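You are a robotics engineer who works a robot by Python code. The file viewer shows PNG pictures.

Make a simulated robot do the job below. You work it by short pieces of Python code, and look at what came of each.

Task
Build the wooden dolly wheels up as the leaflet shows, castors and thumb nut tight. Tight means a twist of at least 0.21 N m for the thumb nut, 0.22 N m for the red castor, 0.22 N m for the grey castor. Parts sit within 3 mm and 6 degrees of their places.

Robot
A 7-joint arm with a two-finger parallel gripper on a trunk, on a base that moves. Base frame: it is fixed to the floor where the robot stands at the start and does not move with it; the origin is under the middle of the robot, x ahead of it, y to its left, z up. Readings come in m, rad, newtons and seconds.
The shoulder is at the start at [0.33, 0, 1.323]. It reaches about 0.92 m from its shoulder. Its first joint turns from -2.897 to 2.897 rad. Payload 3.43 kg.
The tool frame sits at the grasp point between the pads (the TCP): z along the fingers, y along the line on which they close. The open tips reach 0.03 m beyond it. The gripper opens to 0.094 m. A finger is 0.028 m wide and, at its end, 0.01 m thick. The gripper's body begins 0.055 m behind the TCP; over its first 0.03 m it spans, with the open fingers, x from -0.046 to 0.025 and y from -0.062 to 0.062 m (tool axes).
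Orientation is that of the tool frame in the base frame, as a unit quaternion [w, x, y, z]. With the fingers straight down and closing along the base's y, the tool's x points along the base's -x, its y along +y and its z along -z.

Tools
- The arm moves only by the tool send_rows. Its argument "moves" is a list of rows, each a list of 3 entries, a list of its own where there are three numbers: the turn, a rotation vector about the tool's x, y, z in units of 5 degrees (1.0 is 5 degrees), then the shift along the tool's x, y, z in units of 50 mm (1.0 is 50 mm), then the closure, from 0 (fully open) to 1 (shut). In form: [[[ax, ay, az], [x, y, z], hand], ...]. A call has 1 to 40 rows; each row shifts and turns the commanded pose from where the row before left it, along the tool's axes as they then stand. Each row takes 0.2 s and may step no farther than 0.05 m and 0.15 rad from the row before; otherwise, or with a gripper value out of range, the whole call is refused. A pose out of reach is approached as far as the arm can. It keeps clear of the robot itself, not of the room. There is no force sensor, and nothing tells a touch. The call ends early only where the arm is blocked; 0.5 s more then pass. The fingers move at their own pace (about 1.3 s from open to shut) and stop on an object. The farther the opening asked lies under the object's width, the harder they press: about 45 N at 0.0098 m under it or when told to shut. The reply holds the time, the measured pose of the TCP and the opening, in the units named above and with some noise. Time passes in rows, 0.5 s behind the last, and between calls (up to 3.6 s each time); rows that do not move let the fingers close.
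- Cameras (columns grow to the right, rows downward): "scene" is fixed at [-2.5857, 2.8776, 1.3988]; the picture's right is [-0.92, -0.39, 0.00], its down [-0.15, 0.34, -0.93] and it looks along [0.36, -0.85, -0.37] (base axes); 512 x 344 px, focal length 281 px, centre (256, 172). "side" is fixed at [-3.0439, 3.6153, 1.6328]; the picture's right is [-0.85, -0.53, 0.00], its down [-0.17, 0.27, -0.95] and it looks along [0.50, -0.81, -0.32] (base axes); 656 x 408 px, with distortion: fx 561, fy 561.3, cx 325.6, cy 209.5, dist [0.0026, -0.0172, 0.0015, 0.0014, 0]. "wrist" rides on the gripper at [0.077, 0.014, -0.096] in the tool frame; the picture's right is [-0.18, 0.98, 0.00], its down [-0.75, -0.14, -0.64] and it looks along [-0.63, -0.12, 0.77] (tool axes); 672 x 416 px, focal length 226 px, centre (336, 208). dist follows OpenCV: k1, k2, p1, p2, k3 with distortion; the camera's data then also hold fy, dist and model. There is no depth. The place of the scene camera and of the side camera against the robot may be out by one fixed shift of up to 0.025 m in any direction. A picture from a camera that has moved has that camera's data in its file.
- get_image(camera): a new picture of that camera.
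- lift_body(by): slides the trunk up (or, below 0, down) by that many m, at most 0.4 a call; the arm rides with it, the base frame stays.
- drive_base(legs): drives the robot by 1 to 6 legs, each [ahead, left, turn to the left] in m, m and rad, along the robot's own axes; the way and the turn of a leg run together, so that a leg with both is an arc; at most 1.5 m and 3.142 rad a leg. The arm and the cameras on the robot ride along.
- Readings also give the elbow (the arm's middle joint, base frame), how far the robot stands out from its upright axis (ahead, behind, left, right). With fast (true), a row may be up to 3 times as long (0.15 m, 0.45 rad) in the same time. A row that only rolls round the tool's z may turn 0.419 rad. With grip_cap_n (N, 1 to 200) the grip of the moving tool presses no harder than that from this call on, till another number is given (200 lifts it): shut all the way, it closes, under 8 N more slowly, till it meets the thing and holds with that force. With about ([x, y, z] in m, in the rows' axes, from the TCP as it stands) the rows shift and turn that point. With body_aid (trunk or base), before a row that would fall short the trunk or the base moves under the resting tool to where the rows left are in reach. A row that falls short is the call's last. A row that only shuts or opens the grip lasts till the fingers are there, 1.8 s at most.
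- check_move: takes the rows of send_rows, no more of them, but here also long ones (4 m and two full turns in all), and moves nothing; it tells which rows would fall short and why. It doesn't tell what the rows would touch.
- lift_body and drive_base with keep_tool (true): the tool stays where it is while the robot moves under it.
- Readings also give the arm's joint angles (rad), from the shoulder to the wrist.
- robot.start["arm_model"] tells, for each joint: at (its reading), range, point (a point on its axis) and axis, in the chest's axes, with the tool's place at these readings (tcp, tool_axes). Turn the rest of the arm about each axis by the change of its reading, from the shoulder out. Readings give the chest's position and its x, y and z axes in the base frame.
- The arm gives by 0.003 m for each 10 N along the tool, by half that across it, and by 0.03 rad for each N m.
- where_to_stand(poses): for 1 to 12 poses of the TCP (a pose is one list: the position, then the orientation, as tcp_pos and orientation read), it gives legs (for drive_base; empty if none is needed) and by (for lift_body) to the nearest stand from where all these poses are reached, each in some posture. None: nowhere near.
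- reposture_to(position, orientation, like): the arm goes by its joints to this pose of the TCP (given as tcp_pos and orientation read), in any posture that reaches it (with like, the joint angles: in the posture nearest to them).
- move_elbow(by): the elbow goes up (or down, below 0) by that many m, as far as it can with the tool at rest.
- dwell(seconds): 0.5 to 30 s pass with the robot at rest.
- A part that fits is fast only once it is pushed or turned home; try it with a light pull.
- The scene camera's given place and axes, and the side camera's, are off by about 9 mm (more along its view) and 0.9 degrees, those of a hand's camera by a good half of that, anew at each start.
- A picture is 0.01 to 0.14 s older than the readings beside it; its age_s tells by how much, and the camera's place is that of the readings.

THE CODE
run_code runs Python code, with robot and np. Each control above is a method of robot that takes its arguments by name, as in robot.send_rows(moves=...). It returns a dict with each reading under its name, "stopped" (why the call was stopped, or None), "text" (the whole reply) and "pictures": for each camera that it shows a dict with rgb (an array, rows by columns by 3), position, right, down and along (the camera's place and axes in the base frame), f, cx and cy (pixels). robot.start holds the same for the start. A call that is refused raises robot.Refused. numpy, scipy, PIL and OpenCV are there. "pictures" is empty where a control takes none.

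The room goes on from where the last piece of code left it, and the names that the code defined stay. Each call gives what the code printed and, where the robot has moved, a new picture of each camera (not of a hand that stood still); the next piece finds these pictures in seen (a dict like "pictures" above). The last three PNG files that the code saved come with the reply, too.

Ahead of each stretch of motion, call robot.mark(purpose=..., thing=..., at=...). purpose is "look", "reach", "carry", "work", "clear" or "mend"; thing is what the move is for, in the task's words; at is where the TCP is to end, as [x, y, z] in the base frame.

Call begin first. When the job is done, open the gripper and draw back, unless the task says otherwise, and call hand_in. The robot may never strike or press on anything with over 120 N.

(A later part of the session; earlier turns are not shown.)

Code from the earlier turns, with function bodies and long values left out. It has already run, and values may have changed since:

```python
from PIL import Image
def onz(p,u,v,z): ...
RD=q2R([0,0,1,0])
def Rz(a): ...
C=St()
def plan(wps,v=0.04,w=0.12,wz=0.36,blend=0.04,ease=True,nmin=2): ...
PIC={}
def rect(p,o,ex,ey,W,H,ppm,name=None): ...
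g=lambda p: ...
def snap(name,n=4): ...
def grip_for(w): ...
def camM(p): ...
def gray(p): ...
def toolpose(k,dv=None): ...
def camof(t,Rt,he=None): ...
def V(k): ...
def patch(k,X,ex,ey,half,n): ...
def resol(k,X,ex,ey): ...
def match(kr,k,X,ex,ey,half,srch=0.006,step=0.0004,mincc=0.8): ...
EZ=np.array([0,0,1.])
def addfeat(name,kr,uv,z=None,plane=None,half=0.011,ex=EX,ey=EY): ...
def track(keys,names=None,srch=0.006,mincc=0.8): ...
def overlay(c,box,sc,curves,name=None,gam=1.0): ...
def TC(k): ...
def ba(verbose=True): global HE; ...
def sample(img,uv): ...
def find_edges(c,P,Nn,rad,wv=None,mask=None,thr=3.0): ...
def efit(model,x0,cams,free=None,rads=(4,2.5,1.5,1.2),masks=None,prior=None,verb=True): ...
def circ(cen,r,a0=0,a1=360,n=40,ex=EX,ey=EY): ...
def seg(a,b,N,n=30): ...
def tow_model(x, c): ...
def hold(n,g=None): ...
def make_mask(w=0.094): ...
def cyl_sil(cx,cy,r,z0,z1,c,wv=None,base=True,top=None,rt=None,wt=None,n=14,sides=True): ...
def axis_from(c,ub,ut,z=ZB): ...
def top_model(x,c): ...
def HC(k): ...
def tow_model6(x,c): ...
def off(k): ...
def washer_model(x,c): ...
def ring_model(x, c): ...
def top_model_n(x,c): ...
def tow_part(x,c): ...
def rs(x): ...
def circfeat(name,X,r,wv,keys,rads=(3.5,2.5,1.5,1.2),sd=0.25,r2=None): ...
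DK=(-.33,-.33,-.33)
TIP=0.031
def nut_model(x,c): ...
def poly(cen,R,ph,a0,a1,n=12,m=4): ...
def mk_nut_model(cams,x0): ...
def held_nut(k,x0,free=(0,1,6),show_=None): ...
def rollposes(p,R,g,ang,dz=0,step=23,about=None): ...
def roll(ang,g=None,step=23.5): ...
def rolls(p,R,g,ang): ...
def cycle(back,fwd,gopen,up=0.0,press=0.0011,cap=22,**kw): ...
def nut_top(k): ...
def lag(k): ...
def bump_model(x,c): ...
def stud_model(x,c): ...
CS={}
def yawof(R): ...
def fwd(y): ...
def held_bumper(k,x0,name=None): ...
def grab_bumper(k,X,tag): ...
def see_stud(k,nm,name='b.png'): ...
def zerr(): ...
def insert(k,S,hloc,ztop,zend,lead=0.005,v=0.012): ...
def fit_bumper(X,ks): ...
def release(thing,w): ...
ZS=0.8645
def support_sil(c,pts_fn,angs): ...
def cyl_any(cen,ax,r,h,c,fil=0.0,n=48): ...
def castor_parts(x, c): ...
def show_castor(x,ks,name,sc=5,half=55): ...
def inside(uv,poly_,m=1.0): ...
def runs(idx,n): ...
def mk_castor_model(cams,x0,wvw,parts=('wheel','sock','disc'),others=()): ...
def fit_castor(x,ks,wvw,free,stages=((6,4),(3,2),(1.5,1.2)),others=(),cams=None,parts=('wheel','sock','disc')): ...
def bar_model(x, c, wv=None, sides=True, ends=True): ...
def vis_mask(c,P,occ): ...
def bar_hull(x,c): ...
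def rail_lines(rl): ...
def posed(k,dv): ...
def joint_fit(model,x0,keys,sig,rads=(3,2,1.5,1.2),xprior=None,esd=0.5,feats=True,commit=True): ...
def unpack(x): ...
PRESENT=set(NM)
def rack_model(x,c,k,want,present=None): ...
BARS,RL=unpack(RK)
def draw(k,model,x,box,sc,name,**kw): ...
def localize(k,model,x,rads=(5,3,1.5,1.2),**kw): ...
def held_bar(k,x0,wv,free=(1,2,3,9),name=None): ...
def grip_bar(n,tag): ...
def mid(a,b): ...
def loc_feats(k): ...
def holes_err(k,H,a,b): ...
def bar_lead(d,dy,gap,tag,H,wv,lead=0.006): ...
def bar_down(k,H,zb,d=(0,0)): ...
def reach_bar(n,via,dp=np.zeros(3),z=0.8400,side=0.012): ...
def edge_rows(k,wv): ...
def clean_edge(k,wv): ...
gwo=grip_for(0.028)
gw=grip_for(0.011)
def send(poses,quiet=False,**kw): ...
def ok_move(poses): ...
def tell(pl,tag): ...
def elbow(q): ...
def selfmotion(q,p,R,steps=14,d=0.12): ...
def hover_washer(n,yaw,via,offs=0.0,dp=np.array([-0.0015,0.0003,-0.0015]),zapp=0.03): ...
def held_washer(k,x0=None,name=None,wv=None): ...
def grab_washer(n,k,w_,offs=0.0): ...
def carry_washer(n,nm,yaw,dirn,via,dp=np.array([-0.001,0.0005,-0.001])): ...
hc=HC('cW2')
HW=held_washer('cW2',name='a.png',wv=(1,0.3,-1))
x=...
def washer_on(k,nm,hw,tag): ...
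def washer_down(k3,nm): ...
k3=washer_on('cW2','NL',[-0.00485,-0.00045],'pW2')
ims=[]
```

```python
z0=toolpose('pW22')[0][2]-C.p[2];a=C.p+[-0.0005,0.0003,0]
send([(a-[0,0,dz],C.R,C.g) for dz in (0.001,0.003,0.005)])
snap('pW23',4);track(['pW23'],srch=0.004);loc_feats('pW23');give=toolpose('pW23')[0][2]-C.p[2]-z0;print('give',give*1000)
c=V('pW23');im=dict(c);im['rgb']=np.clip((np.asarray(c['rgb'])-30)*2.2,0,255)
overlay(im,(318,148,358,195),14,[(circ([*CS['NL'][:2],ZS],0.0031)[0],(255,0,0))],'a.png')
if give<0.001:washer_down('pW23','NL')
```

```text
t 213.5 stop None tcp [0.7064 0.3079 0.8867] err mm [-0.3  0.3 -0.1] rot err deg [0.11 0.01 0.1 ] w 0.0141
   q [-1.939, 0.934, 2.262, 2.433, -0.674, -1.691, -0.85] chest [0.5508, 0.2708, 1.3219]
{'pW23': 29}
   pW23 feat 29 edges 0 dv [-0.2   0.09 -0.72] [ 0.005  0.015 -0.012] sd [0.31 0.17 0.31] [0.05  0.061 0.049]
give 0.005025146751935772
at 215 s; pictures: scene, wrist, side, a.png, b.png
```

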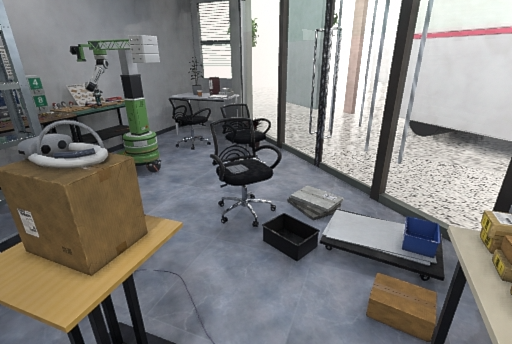

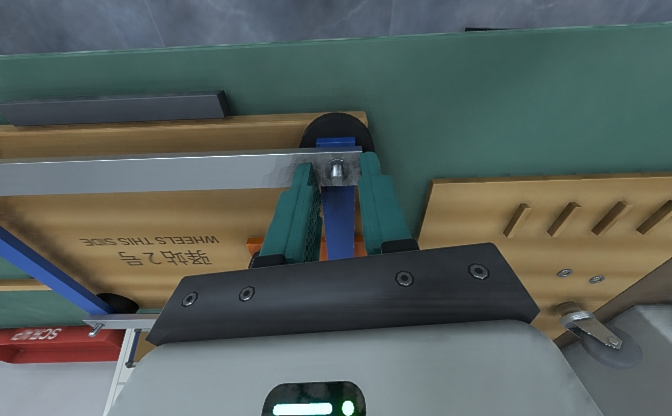

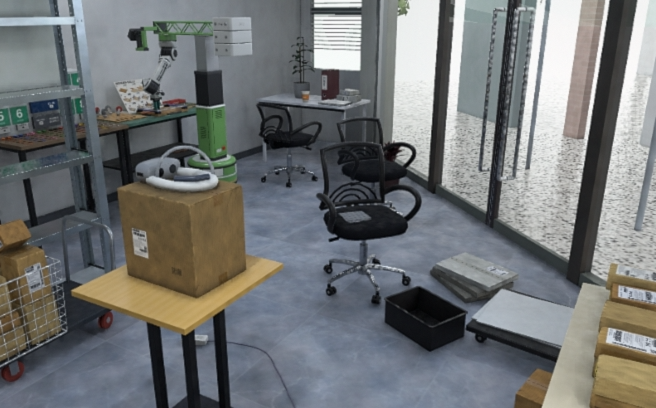

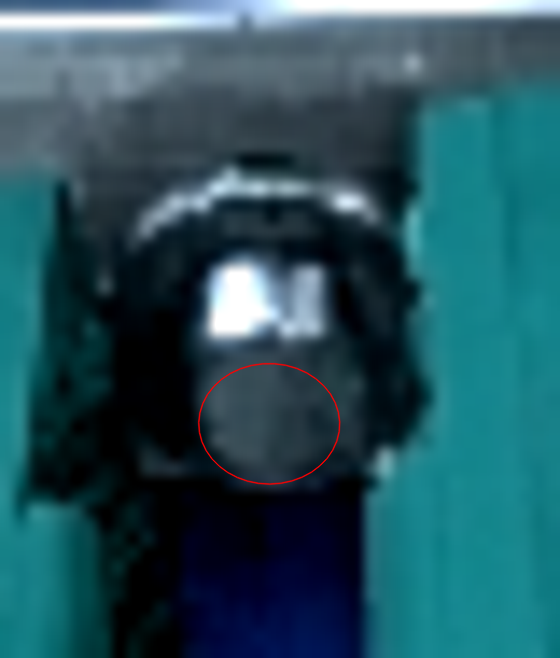

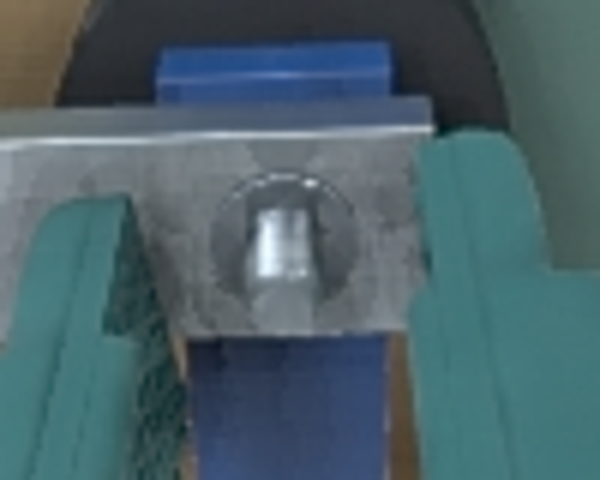

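```python
k,w_=hover_washer('W3',14,[(C.p+[0.002,0.003,0.03],C.R,C.g,0.02),(np.array([0.80,0.45,0.912]),C.R,gwo)],offs=0.001,dp=np.array([-0.002,0.0013,-0.001]))
t,Rt=toolpose(k);rel=RD@Rt.T@(w_[:3]-t)
assert abs(rel[1])<0.004 and abs(rel[0])<0.006 and abs(w_[3]-0.008)<0.0005
w=grab_washer('W3',k,w_,0.001);print(w)
HW=held_washer('gW3',name='a.png')
assert 0.0135<w<0.0165
k=carry_washer('W3','NR',40,62,[(C.p+[-0.002,-0.003,0.035],C.R,gw,0.02),(np.array([0.85,0.48,0.912]),Rz(17)@RD,gw),(np.array([0.785,0.17,0.912]),Rz(33)@RD,gw)],dp=np.array([0,-0.0003,-0.001]))
c=V(k);overlay(c,(280,110,400,210),10,[(circ([*CS['NR'][:2],ZS],0.0031)[0],(255,0,0))],'b.png',gam=0.8);
```

```text
t 218.1 stop None tcp [0.8761 0.5901 0.8502] err mm [-0.3  0.1  0.7] rot err deg [ 0.    0.   -0.11] w 0.0282
   q [-1.677, 1.028, 1.705, 1.489, -1.035, -1.415, -0.134] chest [0.5491, 0.2703, 1.3202]
elbow [0.5535, 0.5903, 1.124]
{'hW3': 9}
   hW3 feat 9 edges 0 dv [-0.06 -0.08  0.01] [-0.006  0.01  -0.001] sd [0.5  0.46 0.36] [0.057 0.062 0.062]
(array([-0.0005,  0.0016,  0.0004]), array([-0.0002,  0.001 , -0.0031]))
  fit n 60 med res 0.056
washer [0.8749 0.5919 0.8091 0.0081 0.0042] in hand frame [ -0.7899   0.5125 -40.8463]
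t 220.2 stop None tcp [0.8759 0.5906 0.8388] err mm [-0.5 -0.2  2.4] rot err deg [ 0.01 -0.11 -0.22] w 0.0138
   q [-1.676, 1.014, 1.71, 1.466, -1.021, -1.398, -0.12] chest [0.549, 0.2703, 1.3203]
0.0138
washer in hand [ -1.1   -0.47 -30.2 ] score 34
t 224.4 stop None tcp [0.7182 0.0045 0.9011] err mm [-0.9 -0.2 -0.4] rot err deg [ 0.    0.   -0.23] w 0.0137
   q [-0.323, 0.813, 1.763, 2.082, -0.817, -1.789, -2.443] chest [0.5491, 0.2701, 1.3202]
elbow [0.8132, 0.3206, 1.0615]
{'cW3': 0}
   cW3 feat 0 edges 0 dv [0. 0. 0.] [0. 0. 0.] sd [1. 1. 1.] [0.069 0.069 0.069]
(array([-0.0013,  0.0003, -0.0003]), array([ 0.001 , -0.0012, -0.0071]))
at 224 s; pictures: scene, wrist, side, a.png, b.png
```

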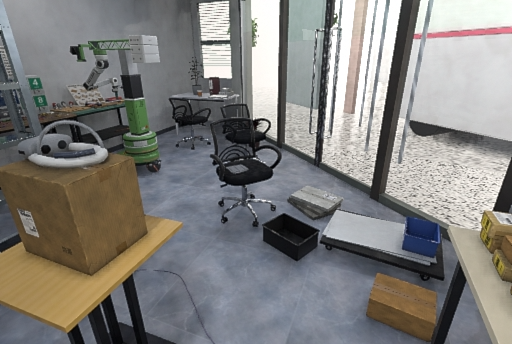

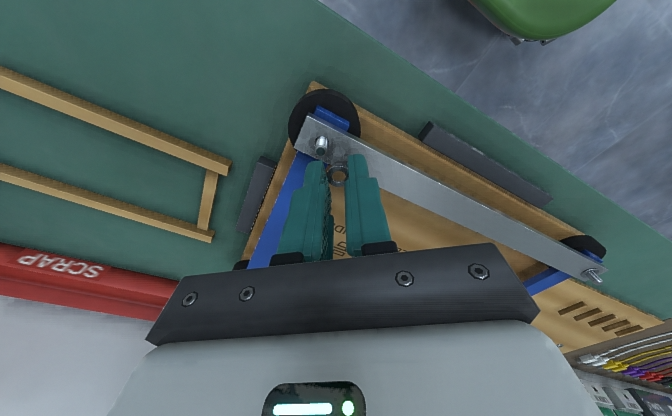

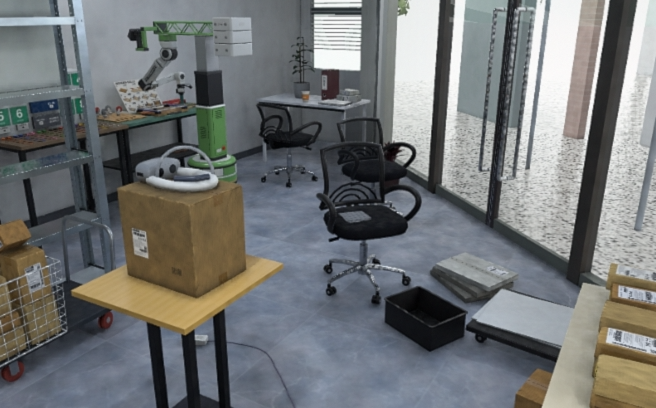

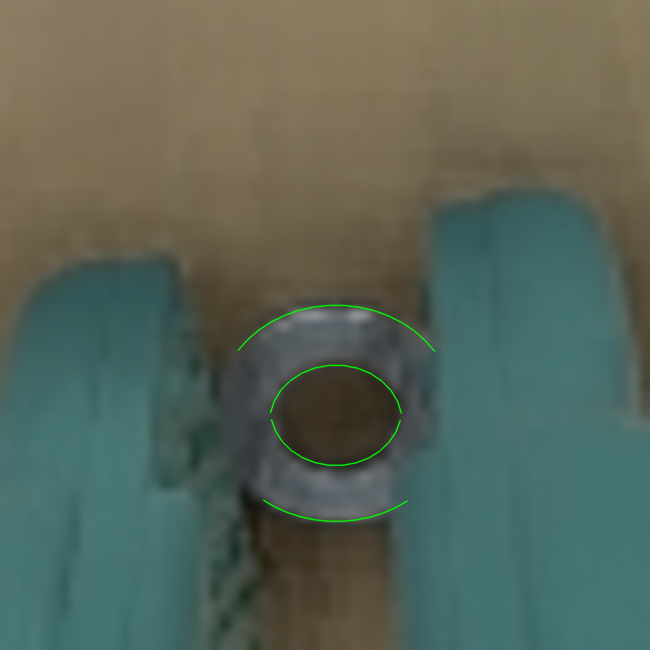

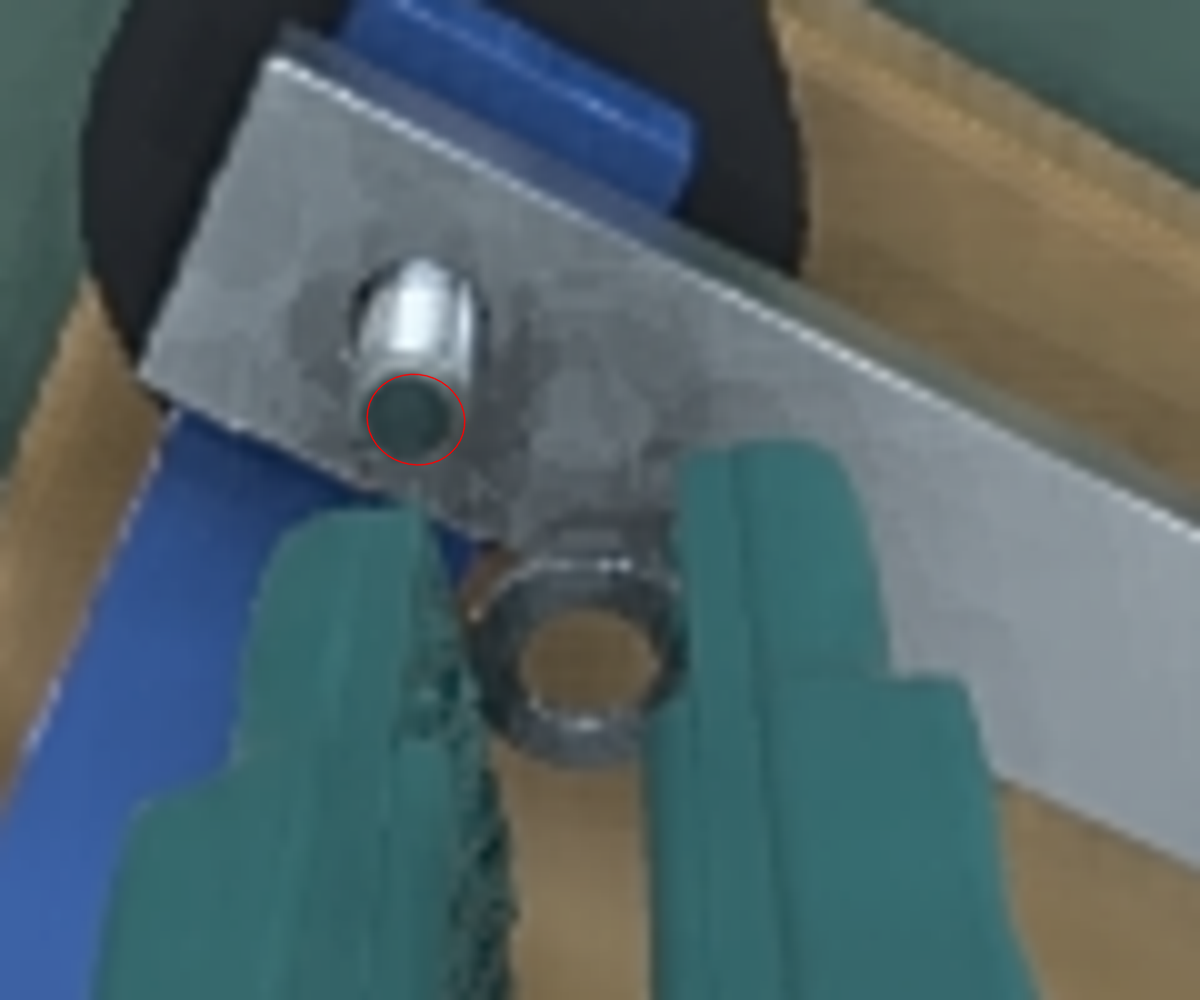

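```python
PRESENT.clear()
BPOS={n:CS[n][:2].copy() for n in CS}
def frame_hulls(c):
    hs=[]
    for a,b,z in (('NL','FL',0.842),('NR','FR',0.842),('NL','NR',0.850),('FL','FR',0.850)):
        ct,yw=mid(a,b);L_=np.linalg.norm(CS[a][:2]-CS[b][:2])
        try:hs.append(bar_hull(np.r_[ct,z,np.radians(yw),L_,0.026,0,0.017,0.008],c))
        except Exception:pass
    return hs
def corner_model(x,c,k,want,nm,tip=False):
    out=[];hs=frame_hulls(c) if want else None
    P,N=cyl_any([x[0],x[1],0.827],EZ,0.0268,0.007,c,0.0005,90)
    out.append((P,N,(0,-1,0),vis_mask(c,P,hs) if want else None))
    if nm in('NR','FR'):
        for P,N in rail_lines(RL):out.append((P,N,(1,0,0),vis_mask(c,P,hs) if want else None))
    if tip:
        P,N=circ([*CS[nm][:2],ZS-0.0005],0.0028,0,355,60);out.append((P,N,DK,np.ones(60,bool)))
    return out
BPOS['NR']=joint_fit(lambda x,c,k,w:corner_model(x,c,k,w,'NR',True),BPOS['NR'],['cW3'],None,rads=(2.5,1.5,1.2));print(BPOS['NR'],CS['NR'][:2],off('cW3'))
draw('cW3',lambda x,c,k,w:corner_model(x,c,k,w,'NR',True),BPOS['NR'],(150,70,400,260),5.5,'a.png')
HW=held_washer('cW3',name='b.png');print(onz(HC('cW3'),338.7,176.3,-0.0302)*1000)
```

```text
cW3 feat 0 edges 470 dv [-0.44  0.5   0.39] [-0.016 -0.043  0.028] sd [0.15 0.09 0.35] [0.048 0.055 0.04 ]
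[ 0.7095 -0.0119] [ 0.7102 -0.0124] (array([-0.0018,  0.0008,  0.0001]), array([ 0.0007, -0.002 , -0.0066]))
washer in hand [ -1.37  -0.3  -30.2 ] score 28
[ -1.3407  -0.3532 -30.2   ]
at 224 s; pictures: a.png, b.png
```

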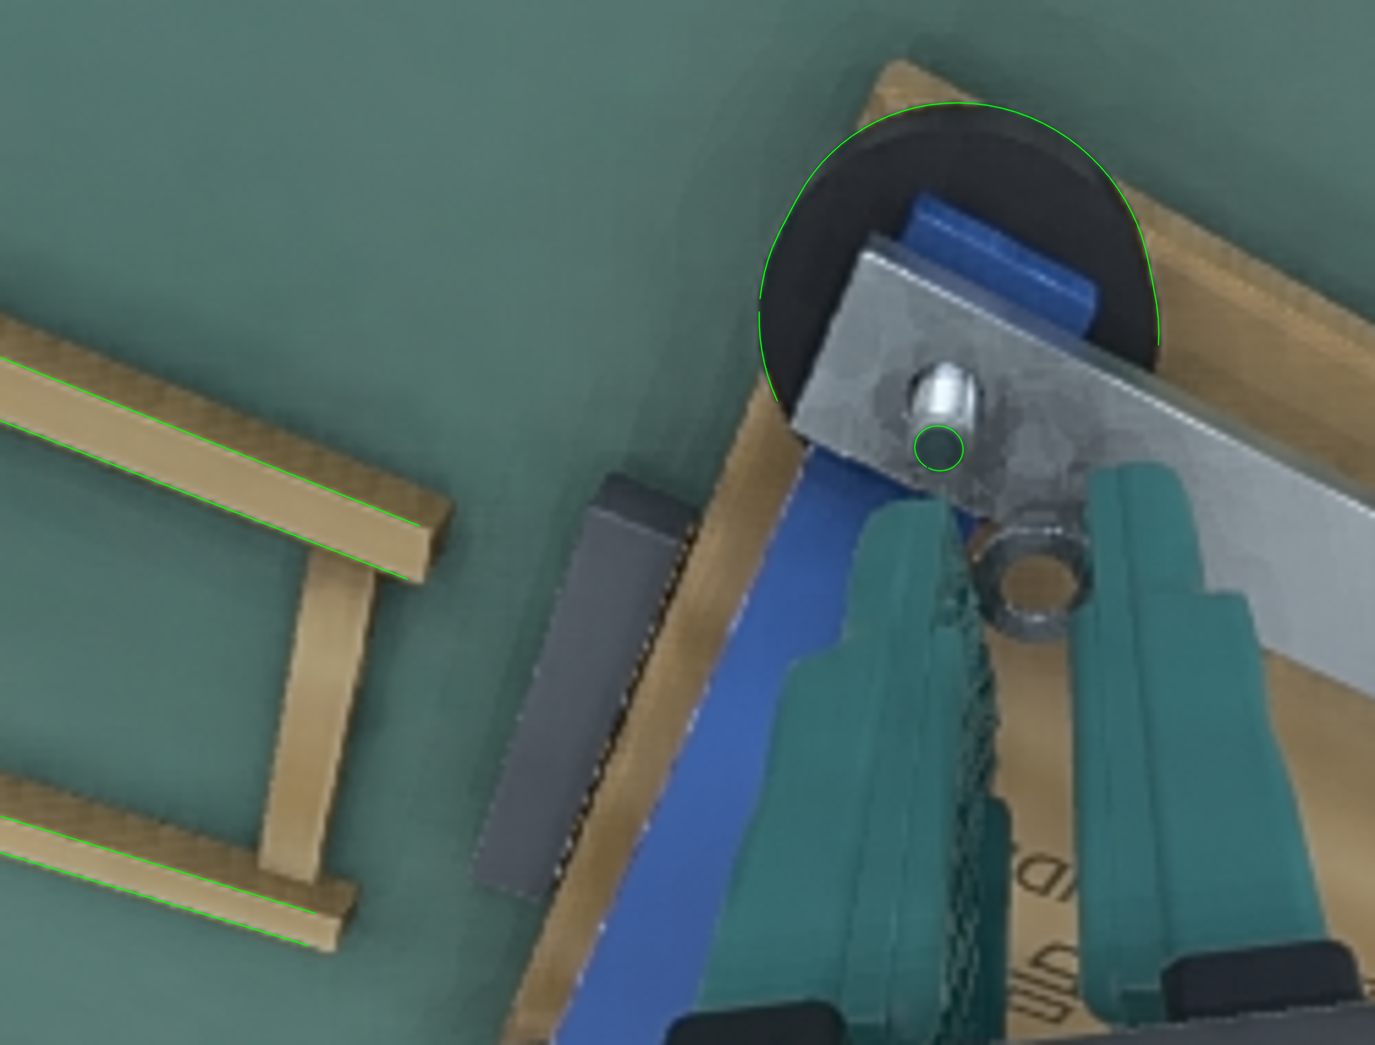

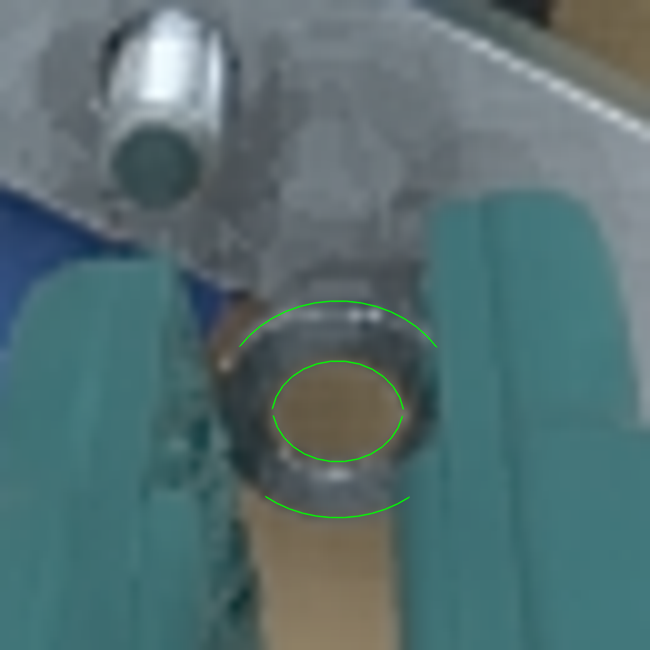

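```python
import inspect
print(C.p,yawof(C.R),C.g)
```

```text
[0.7191 0.0047 0.9015] 40.0 0.8829787234042553
at 224 s; pictures: none, as the robot has not moved
```

```python
k='cW3';c=V(k)
P,N=circ([*CS['NR'][:2],ZS],0.003,0,355,60)
overlay(c,(250,90,430,240),5,[(P,(0,255,0))],'a.png',gam=0.7)
print(off(k),toolpose(k)[0])
```

```text
(array([-0.0018,  0.0008,  0.0001]), array([ 0.0007, -0.002 , -0.0066])) [0.7173 0.0055 0.9016]
at 224 s; pictures: a.png
```

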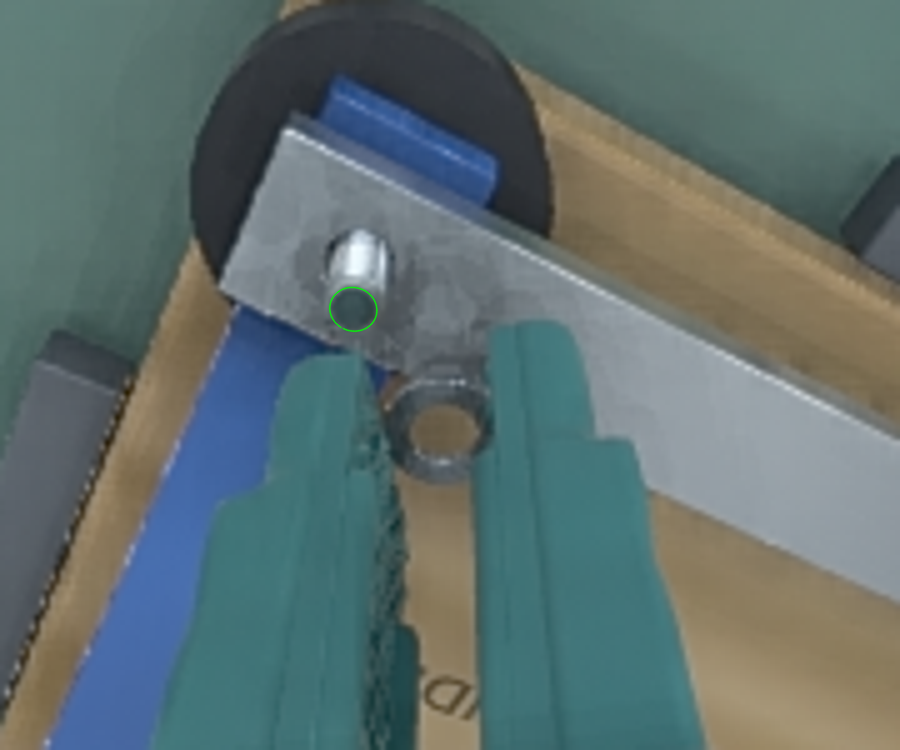

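```python
def loc_corner(k,nm,tip=False):
    if nm in('NL','FL'):
        track([k],srch=0.004);circfeat('NH',None,0.0043,DK,[k]);circfeat('TH',None,0.0105,(-1,0,0.5),[k]);loc_feats(k)
    else:
        joint_fit(lambda x,c,k_,w:corner_model(BPOS[nm],c,k_,w,nm,tip),np.zeros(0),[k],None,rads=(4,2.5,1.5,1.2))
def washer_over(k,nm,hw,tag):
    hl=np.array([hw[0],hw[1],-0.031]);S=CS[nm][:2]
    t,Rt=toolpose(k);hb=t+Rt@RD.T@hl;d=S-hb[:2];gap=hb[2]-ZS;print('shift',d*1000,'gap',gap*1000)
    a=C.p+[d[0],d[1],-(gap-0.002)]
    send(plan([(a,C.R,C.g,0.009)]),quiet=True)
    k2=tag+'1';snap(k2,4);loc_corner(k2,nm)
    t,Rt=toolpose(k2);hb=t+Rt@RD.T@hl;d=S-hb[:2];gap=hb[2]-ZS;print('shift',d*1000,'gap',gap*1000)
    return k2
def washer_lead(k2,nm,hw,tag):
    hl=np.array([hw[0],hw[1],-0.031]);S=CS[nm][:2]
    t,Rt=toolpose(k2);hb=t+Rt@RD.T@hl;d=S-hb[:2];gap=hb[2]-ZS
    if np.linalg.norm(d)>0.0015:return False
    z0=t[2]-C.p[2];a=C.p+[d[0],d[1],0];tot=gap+0.0035
    send([(a-[0,0,tot*u],C.R,C.g) for u in (0.1,0.4,0.7,1.0)],quiet=True)
    k3=tag+'2';snap(k3,4);loc_corner(k3,nm)
    t,Rt=toolpose(k3);hb=t+Rt@RD.T@hl;print('after lead: off',(S-hb[:2])*1000,'gap',(hb[2]-ZS)*1000,'give',(t[2]-C.p[2]-z0)*1000)
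    Image.fromarray(np.hstack([overlay(HC(q_),(305,135,370,200),7,[],gam=0.7) for q_ in (k2,k3)])).save('a.png')
    return k3 if t[2]-C.p[2]-z0<0.0012 else False
hw3=(-0.00135,-0.00033)
k2=washer_over('cW3','NR',hw3,'oW3')
P,N=circ([*CS['NR'][:2],ZS],0.003,0,355,60)
overlay(V(k2),(290,110,390,210),8,[(P,(0,255,0))],'a.png',gam=0.7)
```

```text
shift [ -6.3912 -16.7946] gap 6.110149575990098
   oW31 feat 0 edges 442 dv [ 0.51  0.44 -0.64] [ 0.084  0.007 -0.085] sd [0.09 0.1  0.25] [0.046 0.049 0.043]
shift [-0.5277  0.123 ] gap 2.391173057857965
at 226 s; pictures: scene, wrist, side, a.png
```

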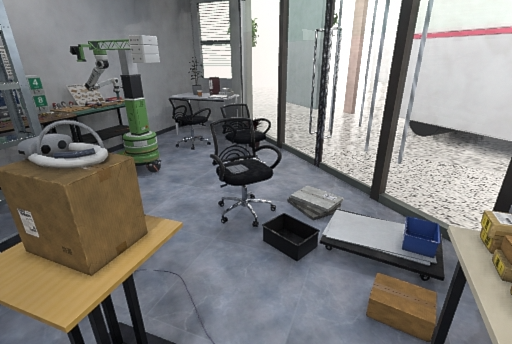

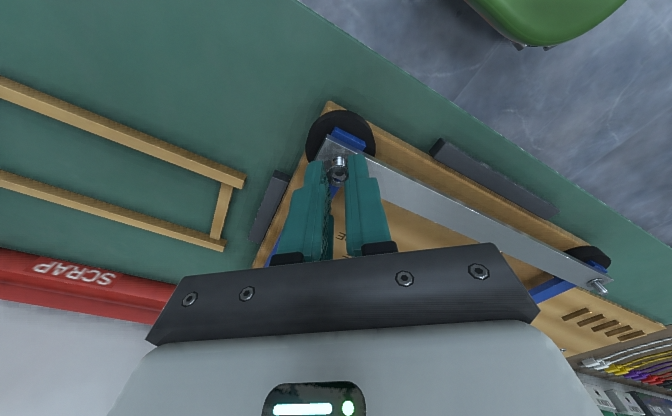

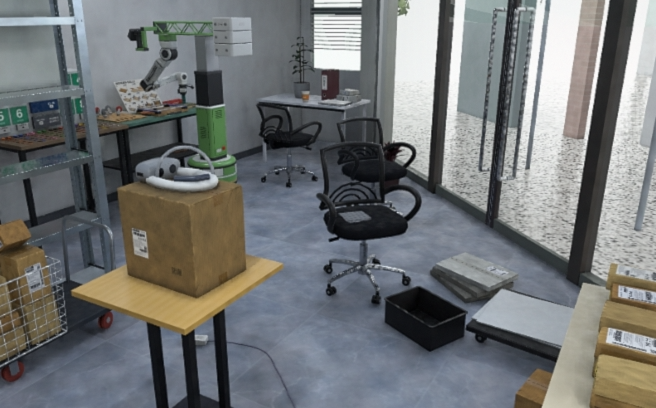

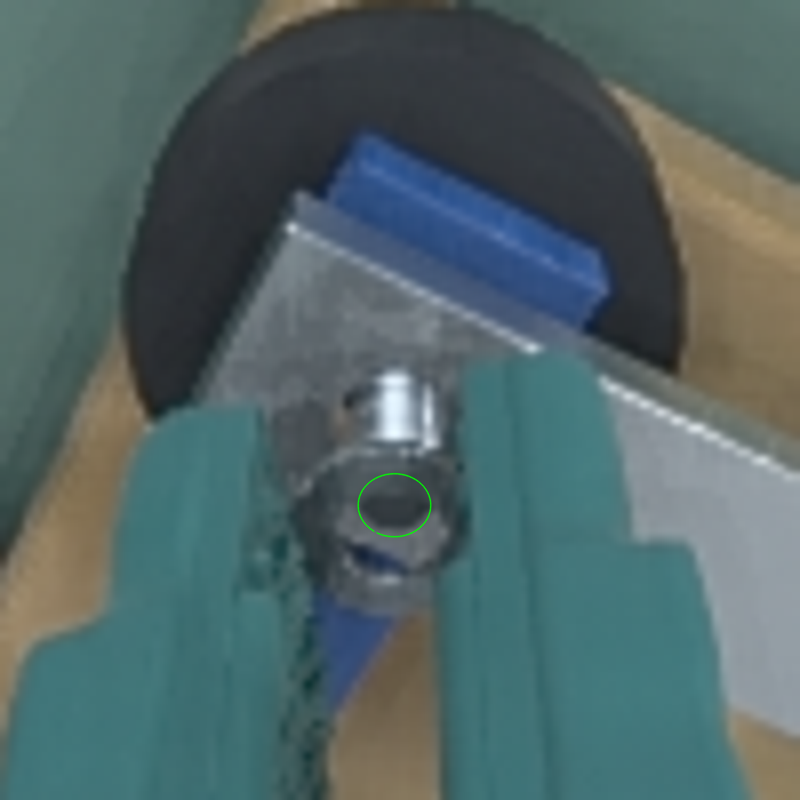

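```python
k3=washer_lead(k2,'NR',hw3,'oW3');print(k3)
```

```text
oW32 feat 0 edges 432 dv [ 0.05  0.41 -0.27] [-0.001  0.016  0.019] sd [0.09 0.1  0.24] [0.046 0.049 0.044]
after lead: off [-0.2394  0.6591] gap -3.152974070171344 give 0.3446396222479553
oW32
at 227 s; pictures: scene, wrist, side, a.png
```

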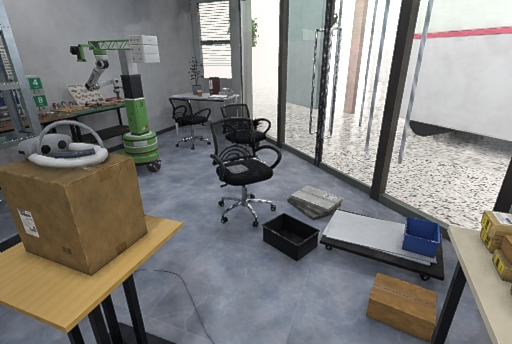

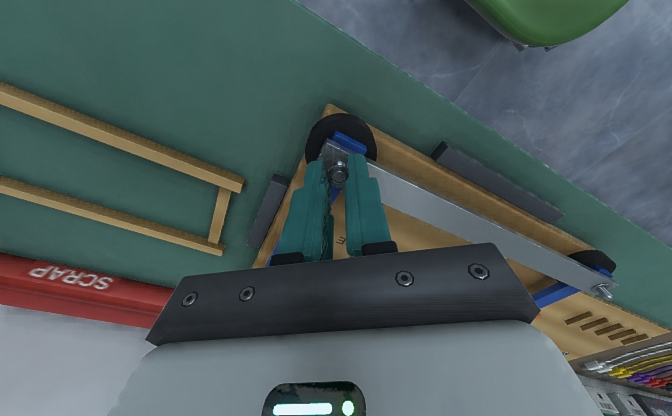

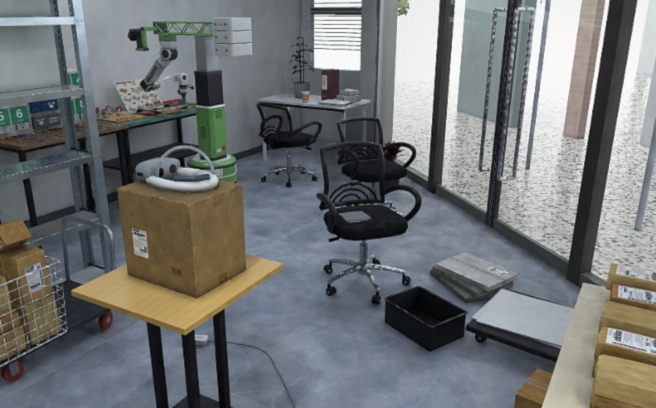

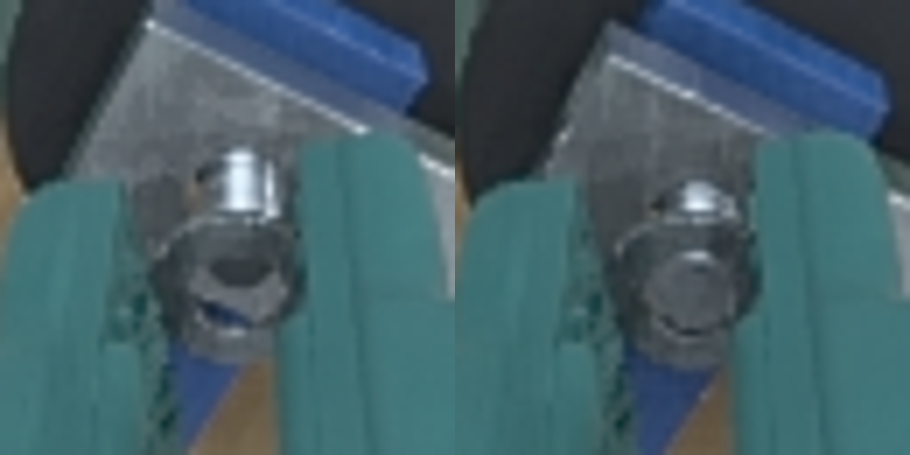

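```python
washer_down(k3,'NR');print(C.p,C.last['joint angles'],C.last['elbow'])
```

```text
[ 0.7122 -0.012   0.8809] [-0.278, 0.775, 1.761, 2.016, -0.773, -1.759, -2.431] [0.8061, 0.301, 1.0503]
at 229 s; pictures: scene, wrist, side, b.png
```

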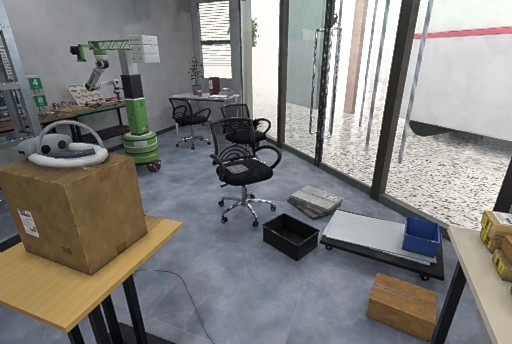

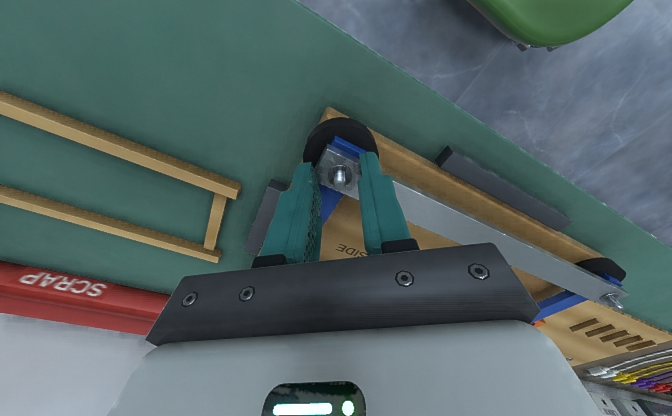

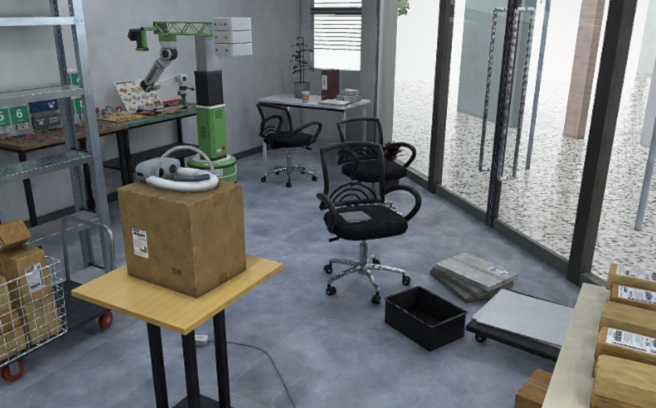

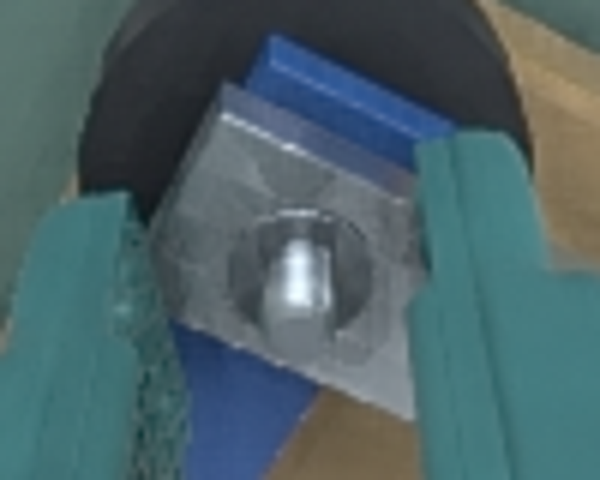

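```python
p0=C.p.copy()
robot.mark(purpose='clear',thing='washer',at=[p0[0],p0[1],0.91])
via=[(p0+[0,0,0.028],C.R,gwo,0.03),(np.array([0.76,0.10,0.925]),Rz(35)@RD,gwo),(np.array([0.872,0.58,0.915]),Rz(12)@RD,gwo)]
k,w_=hover_washer('W4',10,via)
print(C.last['joint angles'])
```

```text
t 233.2 stop None tcp [0.8893 0.6413 0.8513] err mm [-0.6  0.1  1.3] rot err deg [-0.35  0.08  0.1 ] w 0.0282
   q [-1.522, 1.325, 2.019, 1.274, -1.45, -1.079, -0.016] chest [0.5495, 0.2713, 1.3227]
elbow [0.601, 0.6252, 1.2159]
{'hW4': 3}
   W4 hW4 [890.1 641.    8.1] 1.0 
   hW4 feat 4 edges 0 dv [-1.17  0.53 -0.79] [-0.043 -0.003  0.089] sd [0.21 0.11 0.34] [0.058 0.067 0.036]
(array([-0.0015,  0.0019,  0.0007]), array([-0.0058, -0.0022,  0.0013]))
  fit n 60 med res 0.065
washer [0.8886 0.6416 0.8091 0.008  0.0042] in hand frame [ -0.2582  -1.2704 -41.5883]
[-1.522, 1.325, 2.019, 1.274, -1.45, -1.079, -0.016]
at 233 s; pictures: scene, wrist, side, a.png
```

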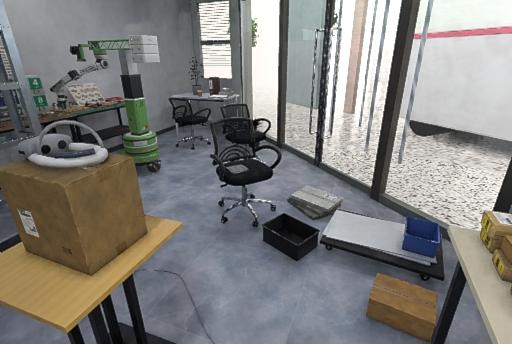

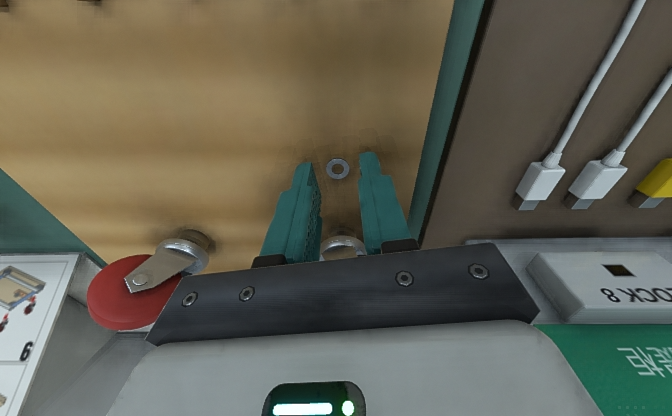

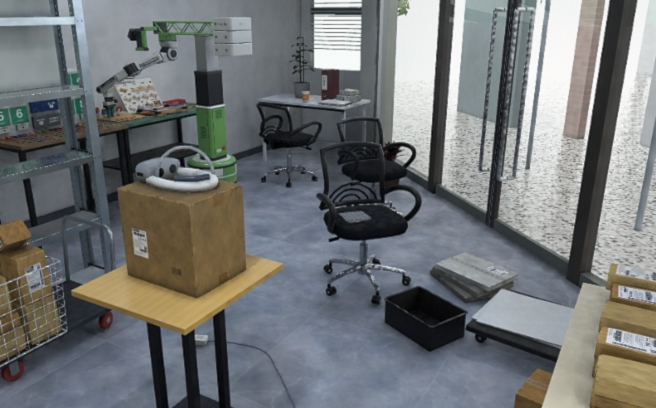

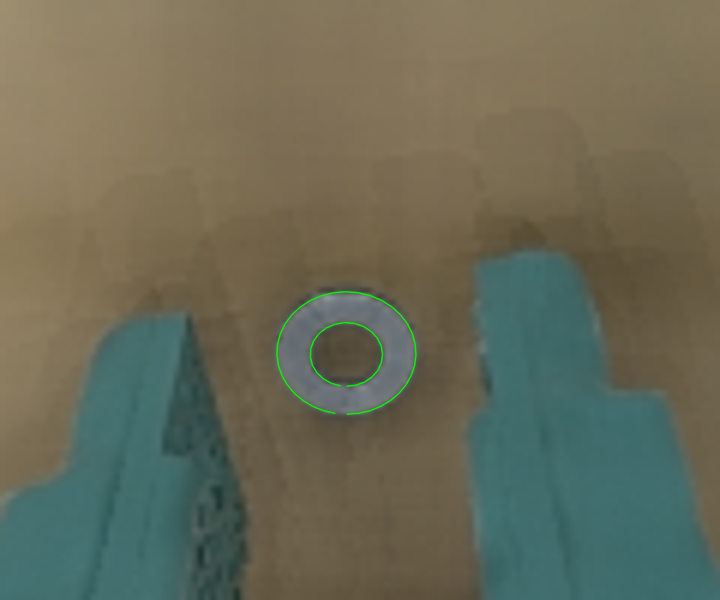

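```python
print(grab_washer('W4',k,w_))
x=held_washer('gW4',name='a.png')
```

```text
t 235.3 stop None tcp [0.8902 0.6405 0.8382] err mm [0.3 0.4 2.1] rot err deg [0.  0.  0.1] w 0.0144
   q [-1.504, 1.316, 2.042, 1.251, -1.454, -1.051, -0.016] chest [0.5495, 0.2707, 1.3213]
0.0144
washer in hand [ -0.48  -0.43 -30.2 ] score 27
at 235 s; pictures: scene, wrist, side, a.png
```

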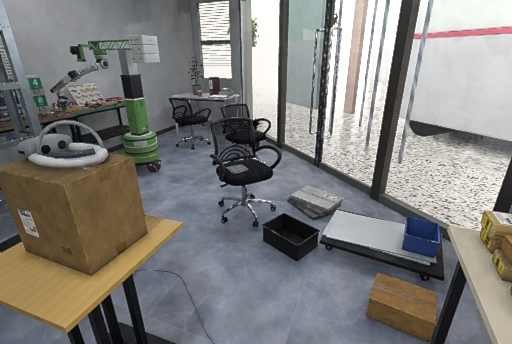

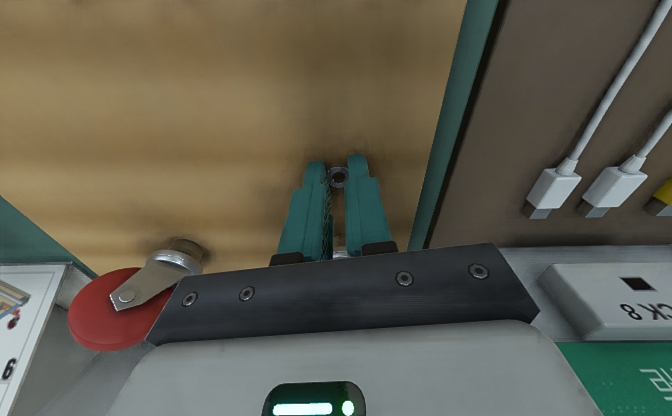

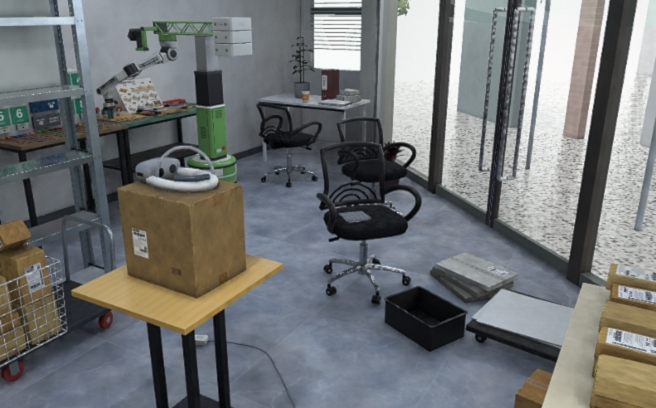

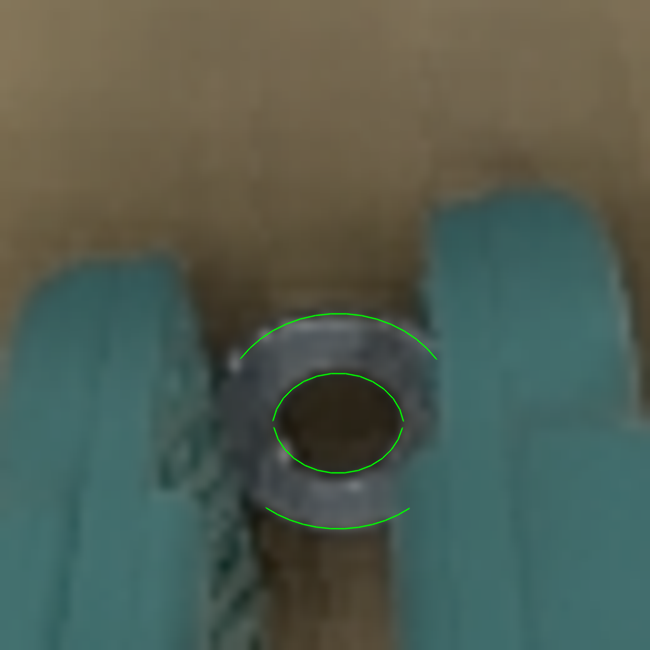

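```python
def carry_washer2(n,nm,yaw,dirn,via,dp=np.array([-0.001,0.0005,-0.001])):
    robot.mark(purpose='carry',thing='washer',at=[*CS[nm][:2],0.8825])
    Rr=Rz(yaw)@RD;tg=np.r_[CS[nm][:2],0.9005]+0.019*fwd(dirn)-dp
    pl=plan(via+[(tg+0.03*fwd(dirn)+[0,0,0.008],Rr,gw,0.04),(tg,Rr,gw,0.018)],blend=0.02,v=0.046,w=0.135);ok_move(pl)
    r=send(pl);print('elbow',r['elbow']);k='c'+n;snap(k,6);return k
hw4=tuple(x[:2]);p0=C.p.copy()
via=[(p0+[-0.002,0,0.045],C.R,gw,0.03),(np.array([0.875,0.53,0.925]),Rz(18)@RD,gw),(np.array([0.905,0.20,0.925]),Rz(55)@RD,gw)]
k=carry_washer2('W4','FR',70,100,via)
print(BPOS,CS['FR'])
c=V(k);P,N=circ([*CS['FR'][:2],ZS],0.003,0,355,60)
overlay(c,(250,70,430,220),5,[(P,(0,255,0))]+[(P_[s_],(255,0,0)) for P_,N_,w__,s_ in corner_model(BPOS['FR'],c,k,True,'FR')[:1]],'a.png',gam=0.7)
x=held_washer(k,name='b.png',x0=hw4)
```

```text
t 239.6 stop None tcp [0.9277 0.0119 0.9013] err mm [-0.4 -0.1 -0.2] rot err deg [-0.23  0.12 -0.11] w 0.0144
   q [-0.323, 1.051, 1.618, 1.585, -1.052, -1.534, -2.505] chest [0.5497, 0.2699, 1.3221]
elbow [0.8664, 0.3352, 1.1356]
{'NL': array([0.7012, 0.3075]), 'FL': array([0.9215, 0.3137]), 'NR': array([ 0.7095, -0.0119]), 'FR': array([ 0.9304, -0.0062])} [ 0.9304 -0.0062  0.8645  0.0038]
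washer in hand [ -1.47  -0.57 -30.2 ] score 4
at 240 s; pictures: scene, wrist, side, a.png, b.png
```

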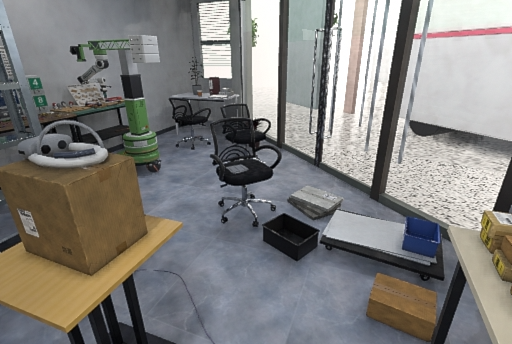

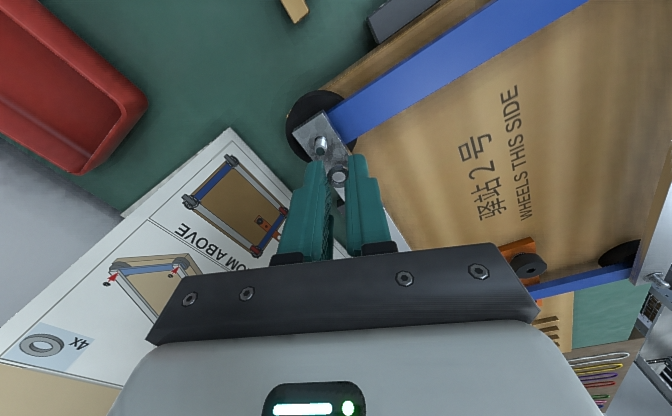

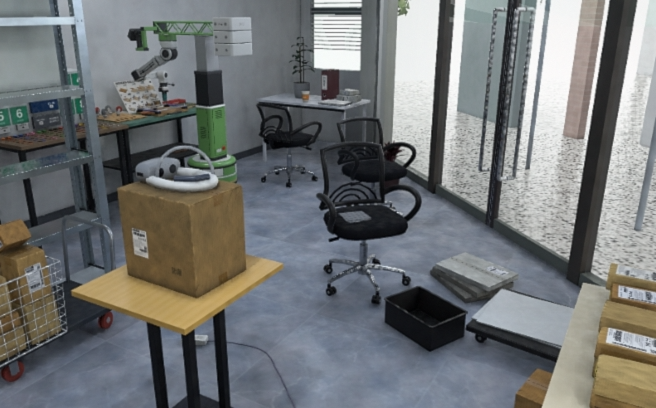

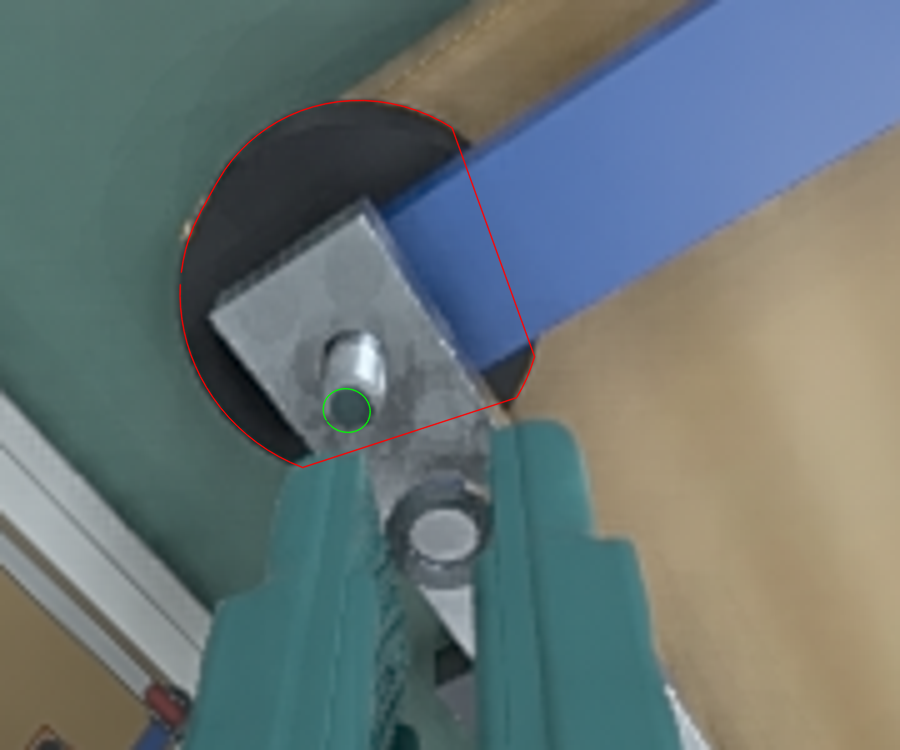

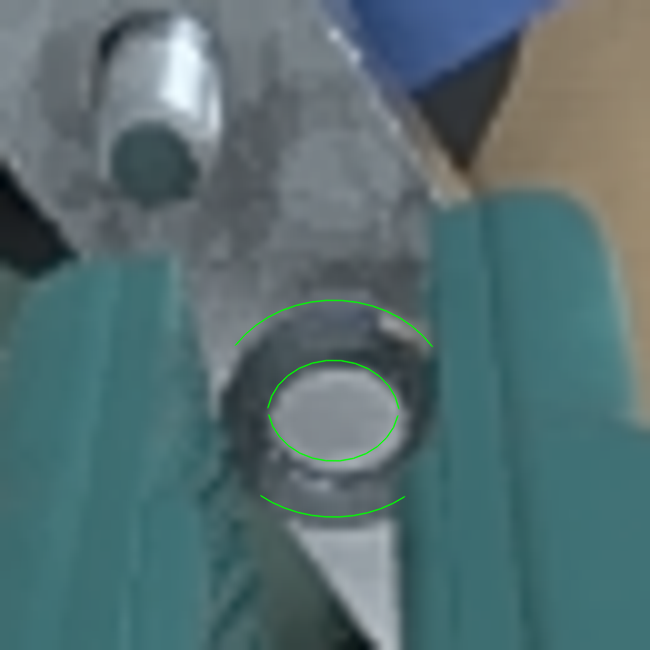

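```python
for wv in [(1,0,0),(-1,0,0)]:
    x=held_washer(k,name='b%d.png'%wv[0],x0=hw4,wv=wv)
# localise using stud tip and rails, bumper free
xb=joint_fit(lambda x_,c,k_,w:corner_model(x_,c,k_,w,'FR',True),BPOS['FR'].copy(),[k],None,rads=(4,2.5,1.5,1.2))
print(xb,off(k))
c=V(k);P,N=circ([*CS['FR'][:2],ZS-0.0005],0.0028,0,355,60)
overlay(c,(250,70,430,220),5,[(P,(0,255,0))]+[(P_[s_],(255,0,0)) for P_,N_,w__,s_ in corner_model(xb,c,k,True,'FR')[:1]],'a.png',gam=0.7)
```

```text
washer in hand [ -0.12   1.44 -30.2 ] score 10
washer in hand [ -0.69  -0.37 -30.2 ] score 29
   cW4 feat 0 edges 113 dv [ 0.76 -0.05 -0.39] [ 0.001  0.012 -0.016] sd [0.16 0.18 0.44] [0.069 0.068 0.068]
[ 0.9313 -0.0065] (array([-0.0006,  0.0011,  0.0002]), array([-0.0027,  0.0019, -0.0029]))
at 240 s; pictures: b1.png, b-1.png, a.png
```

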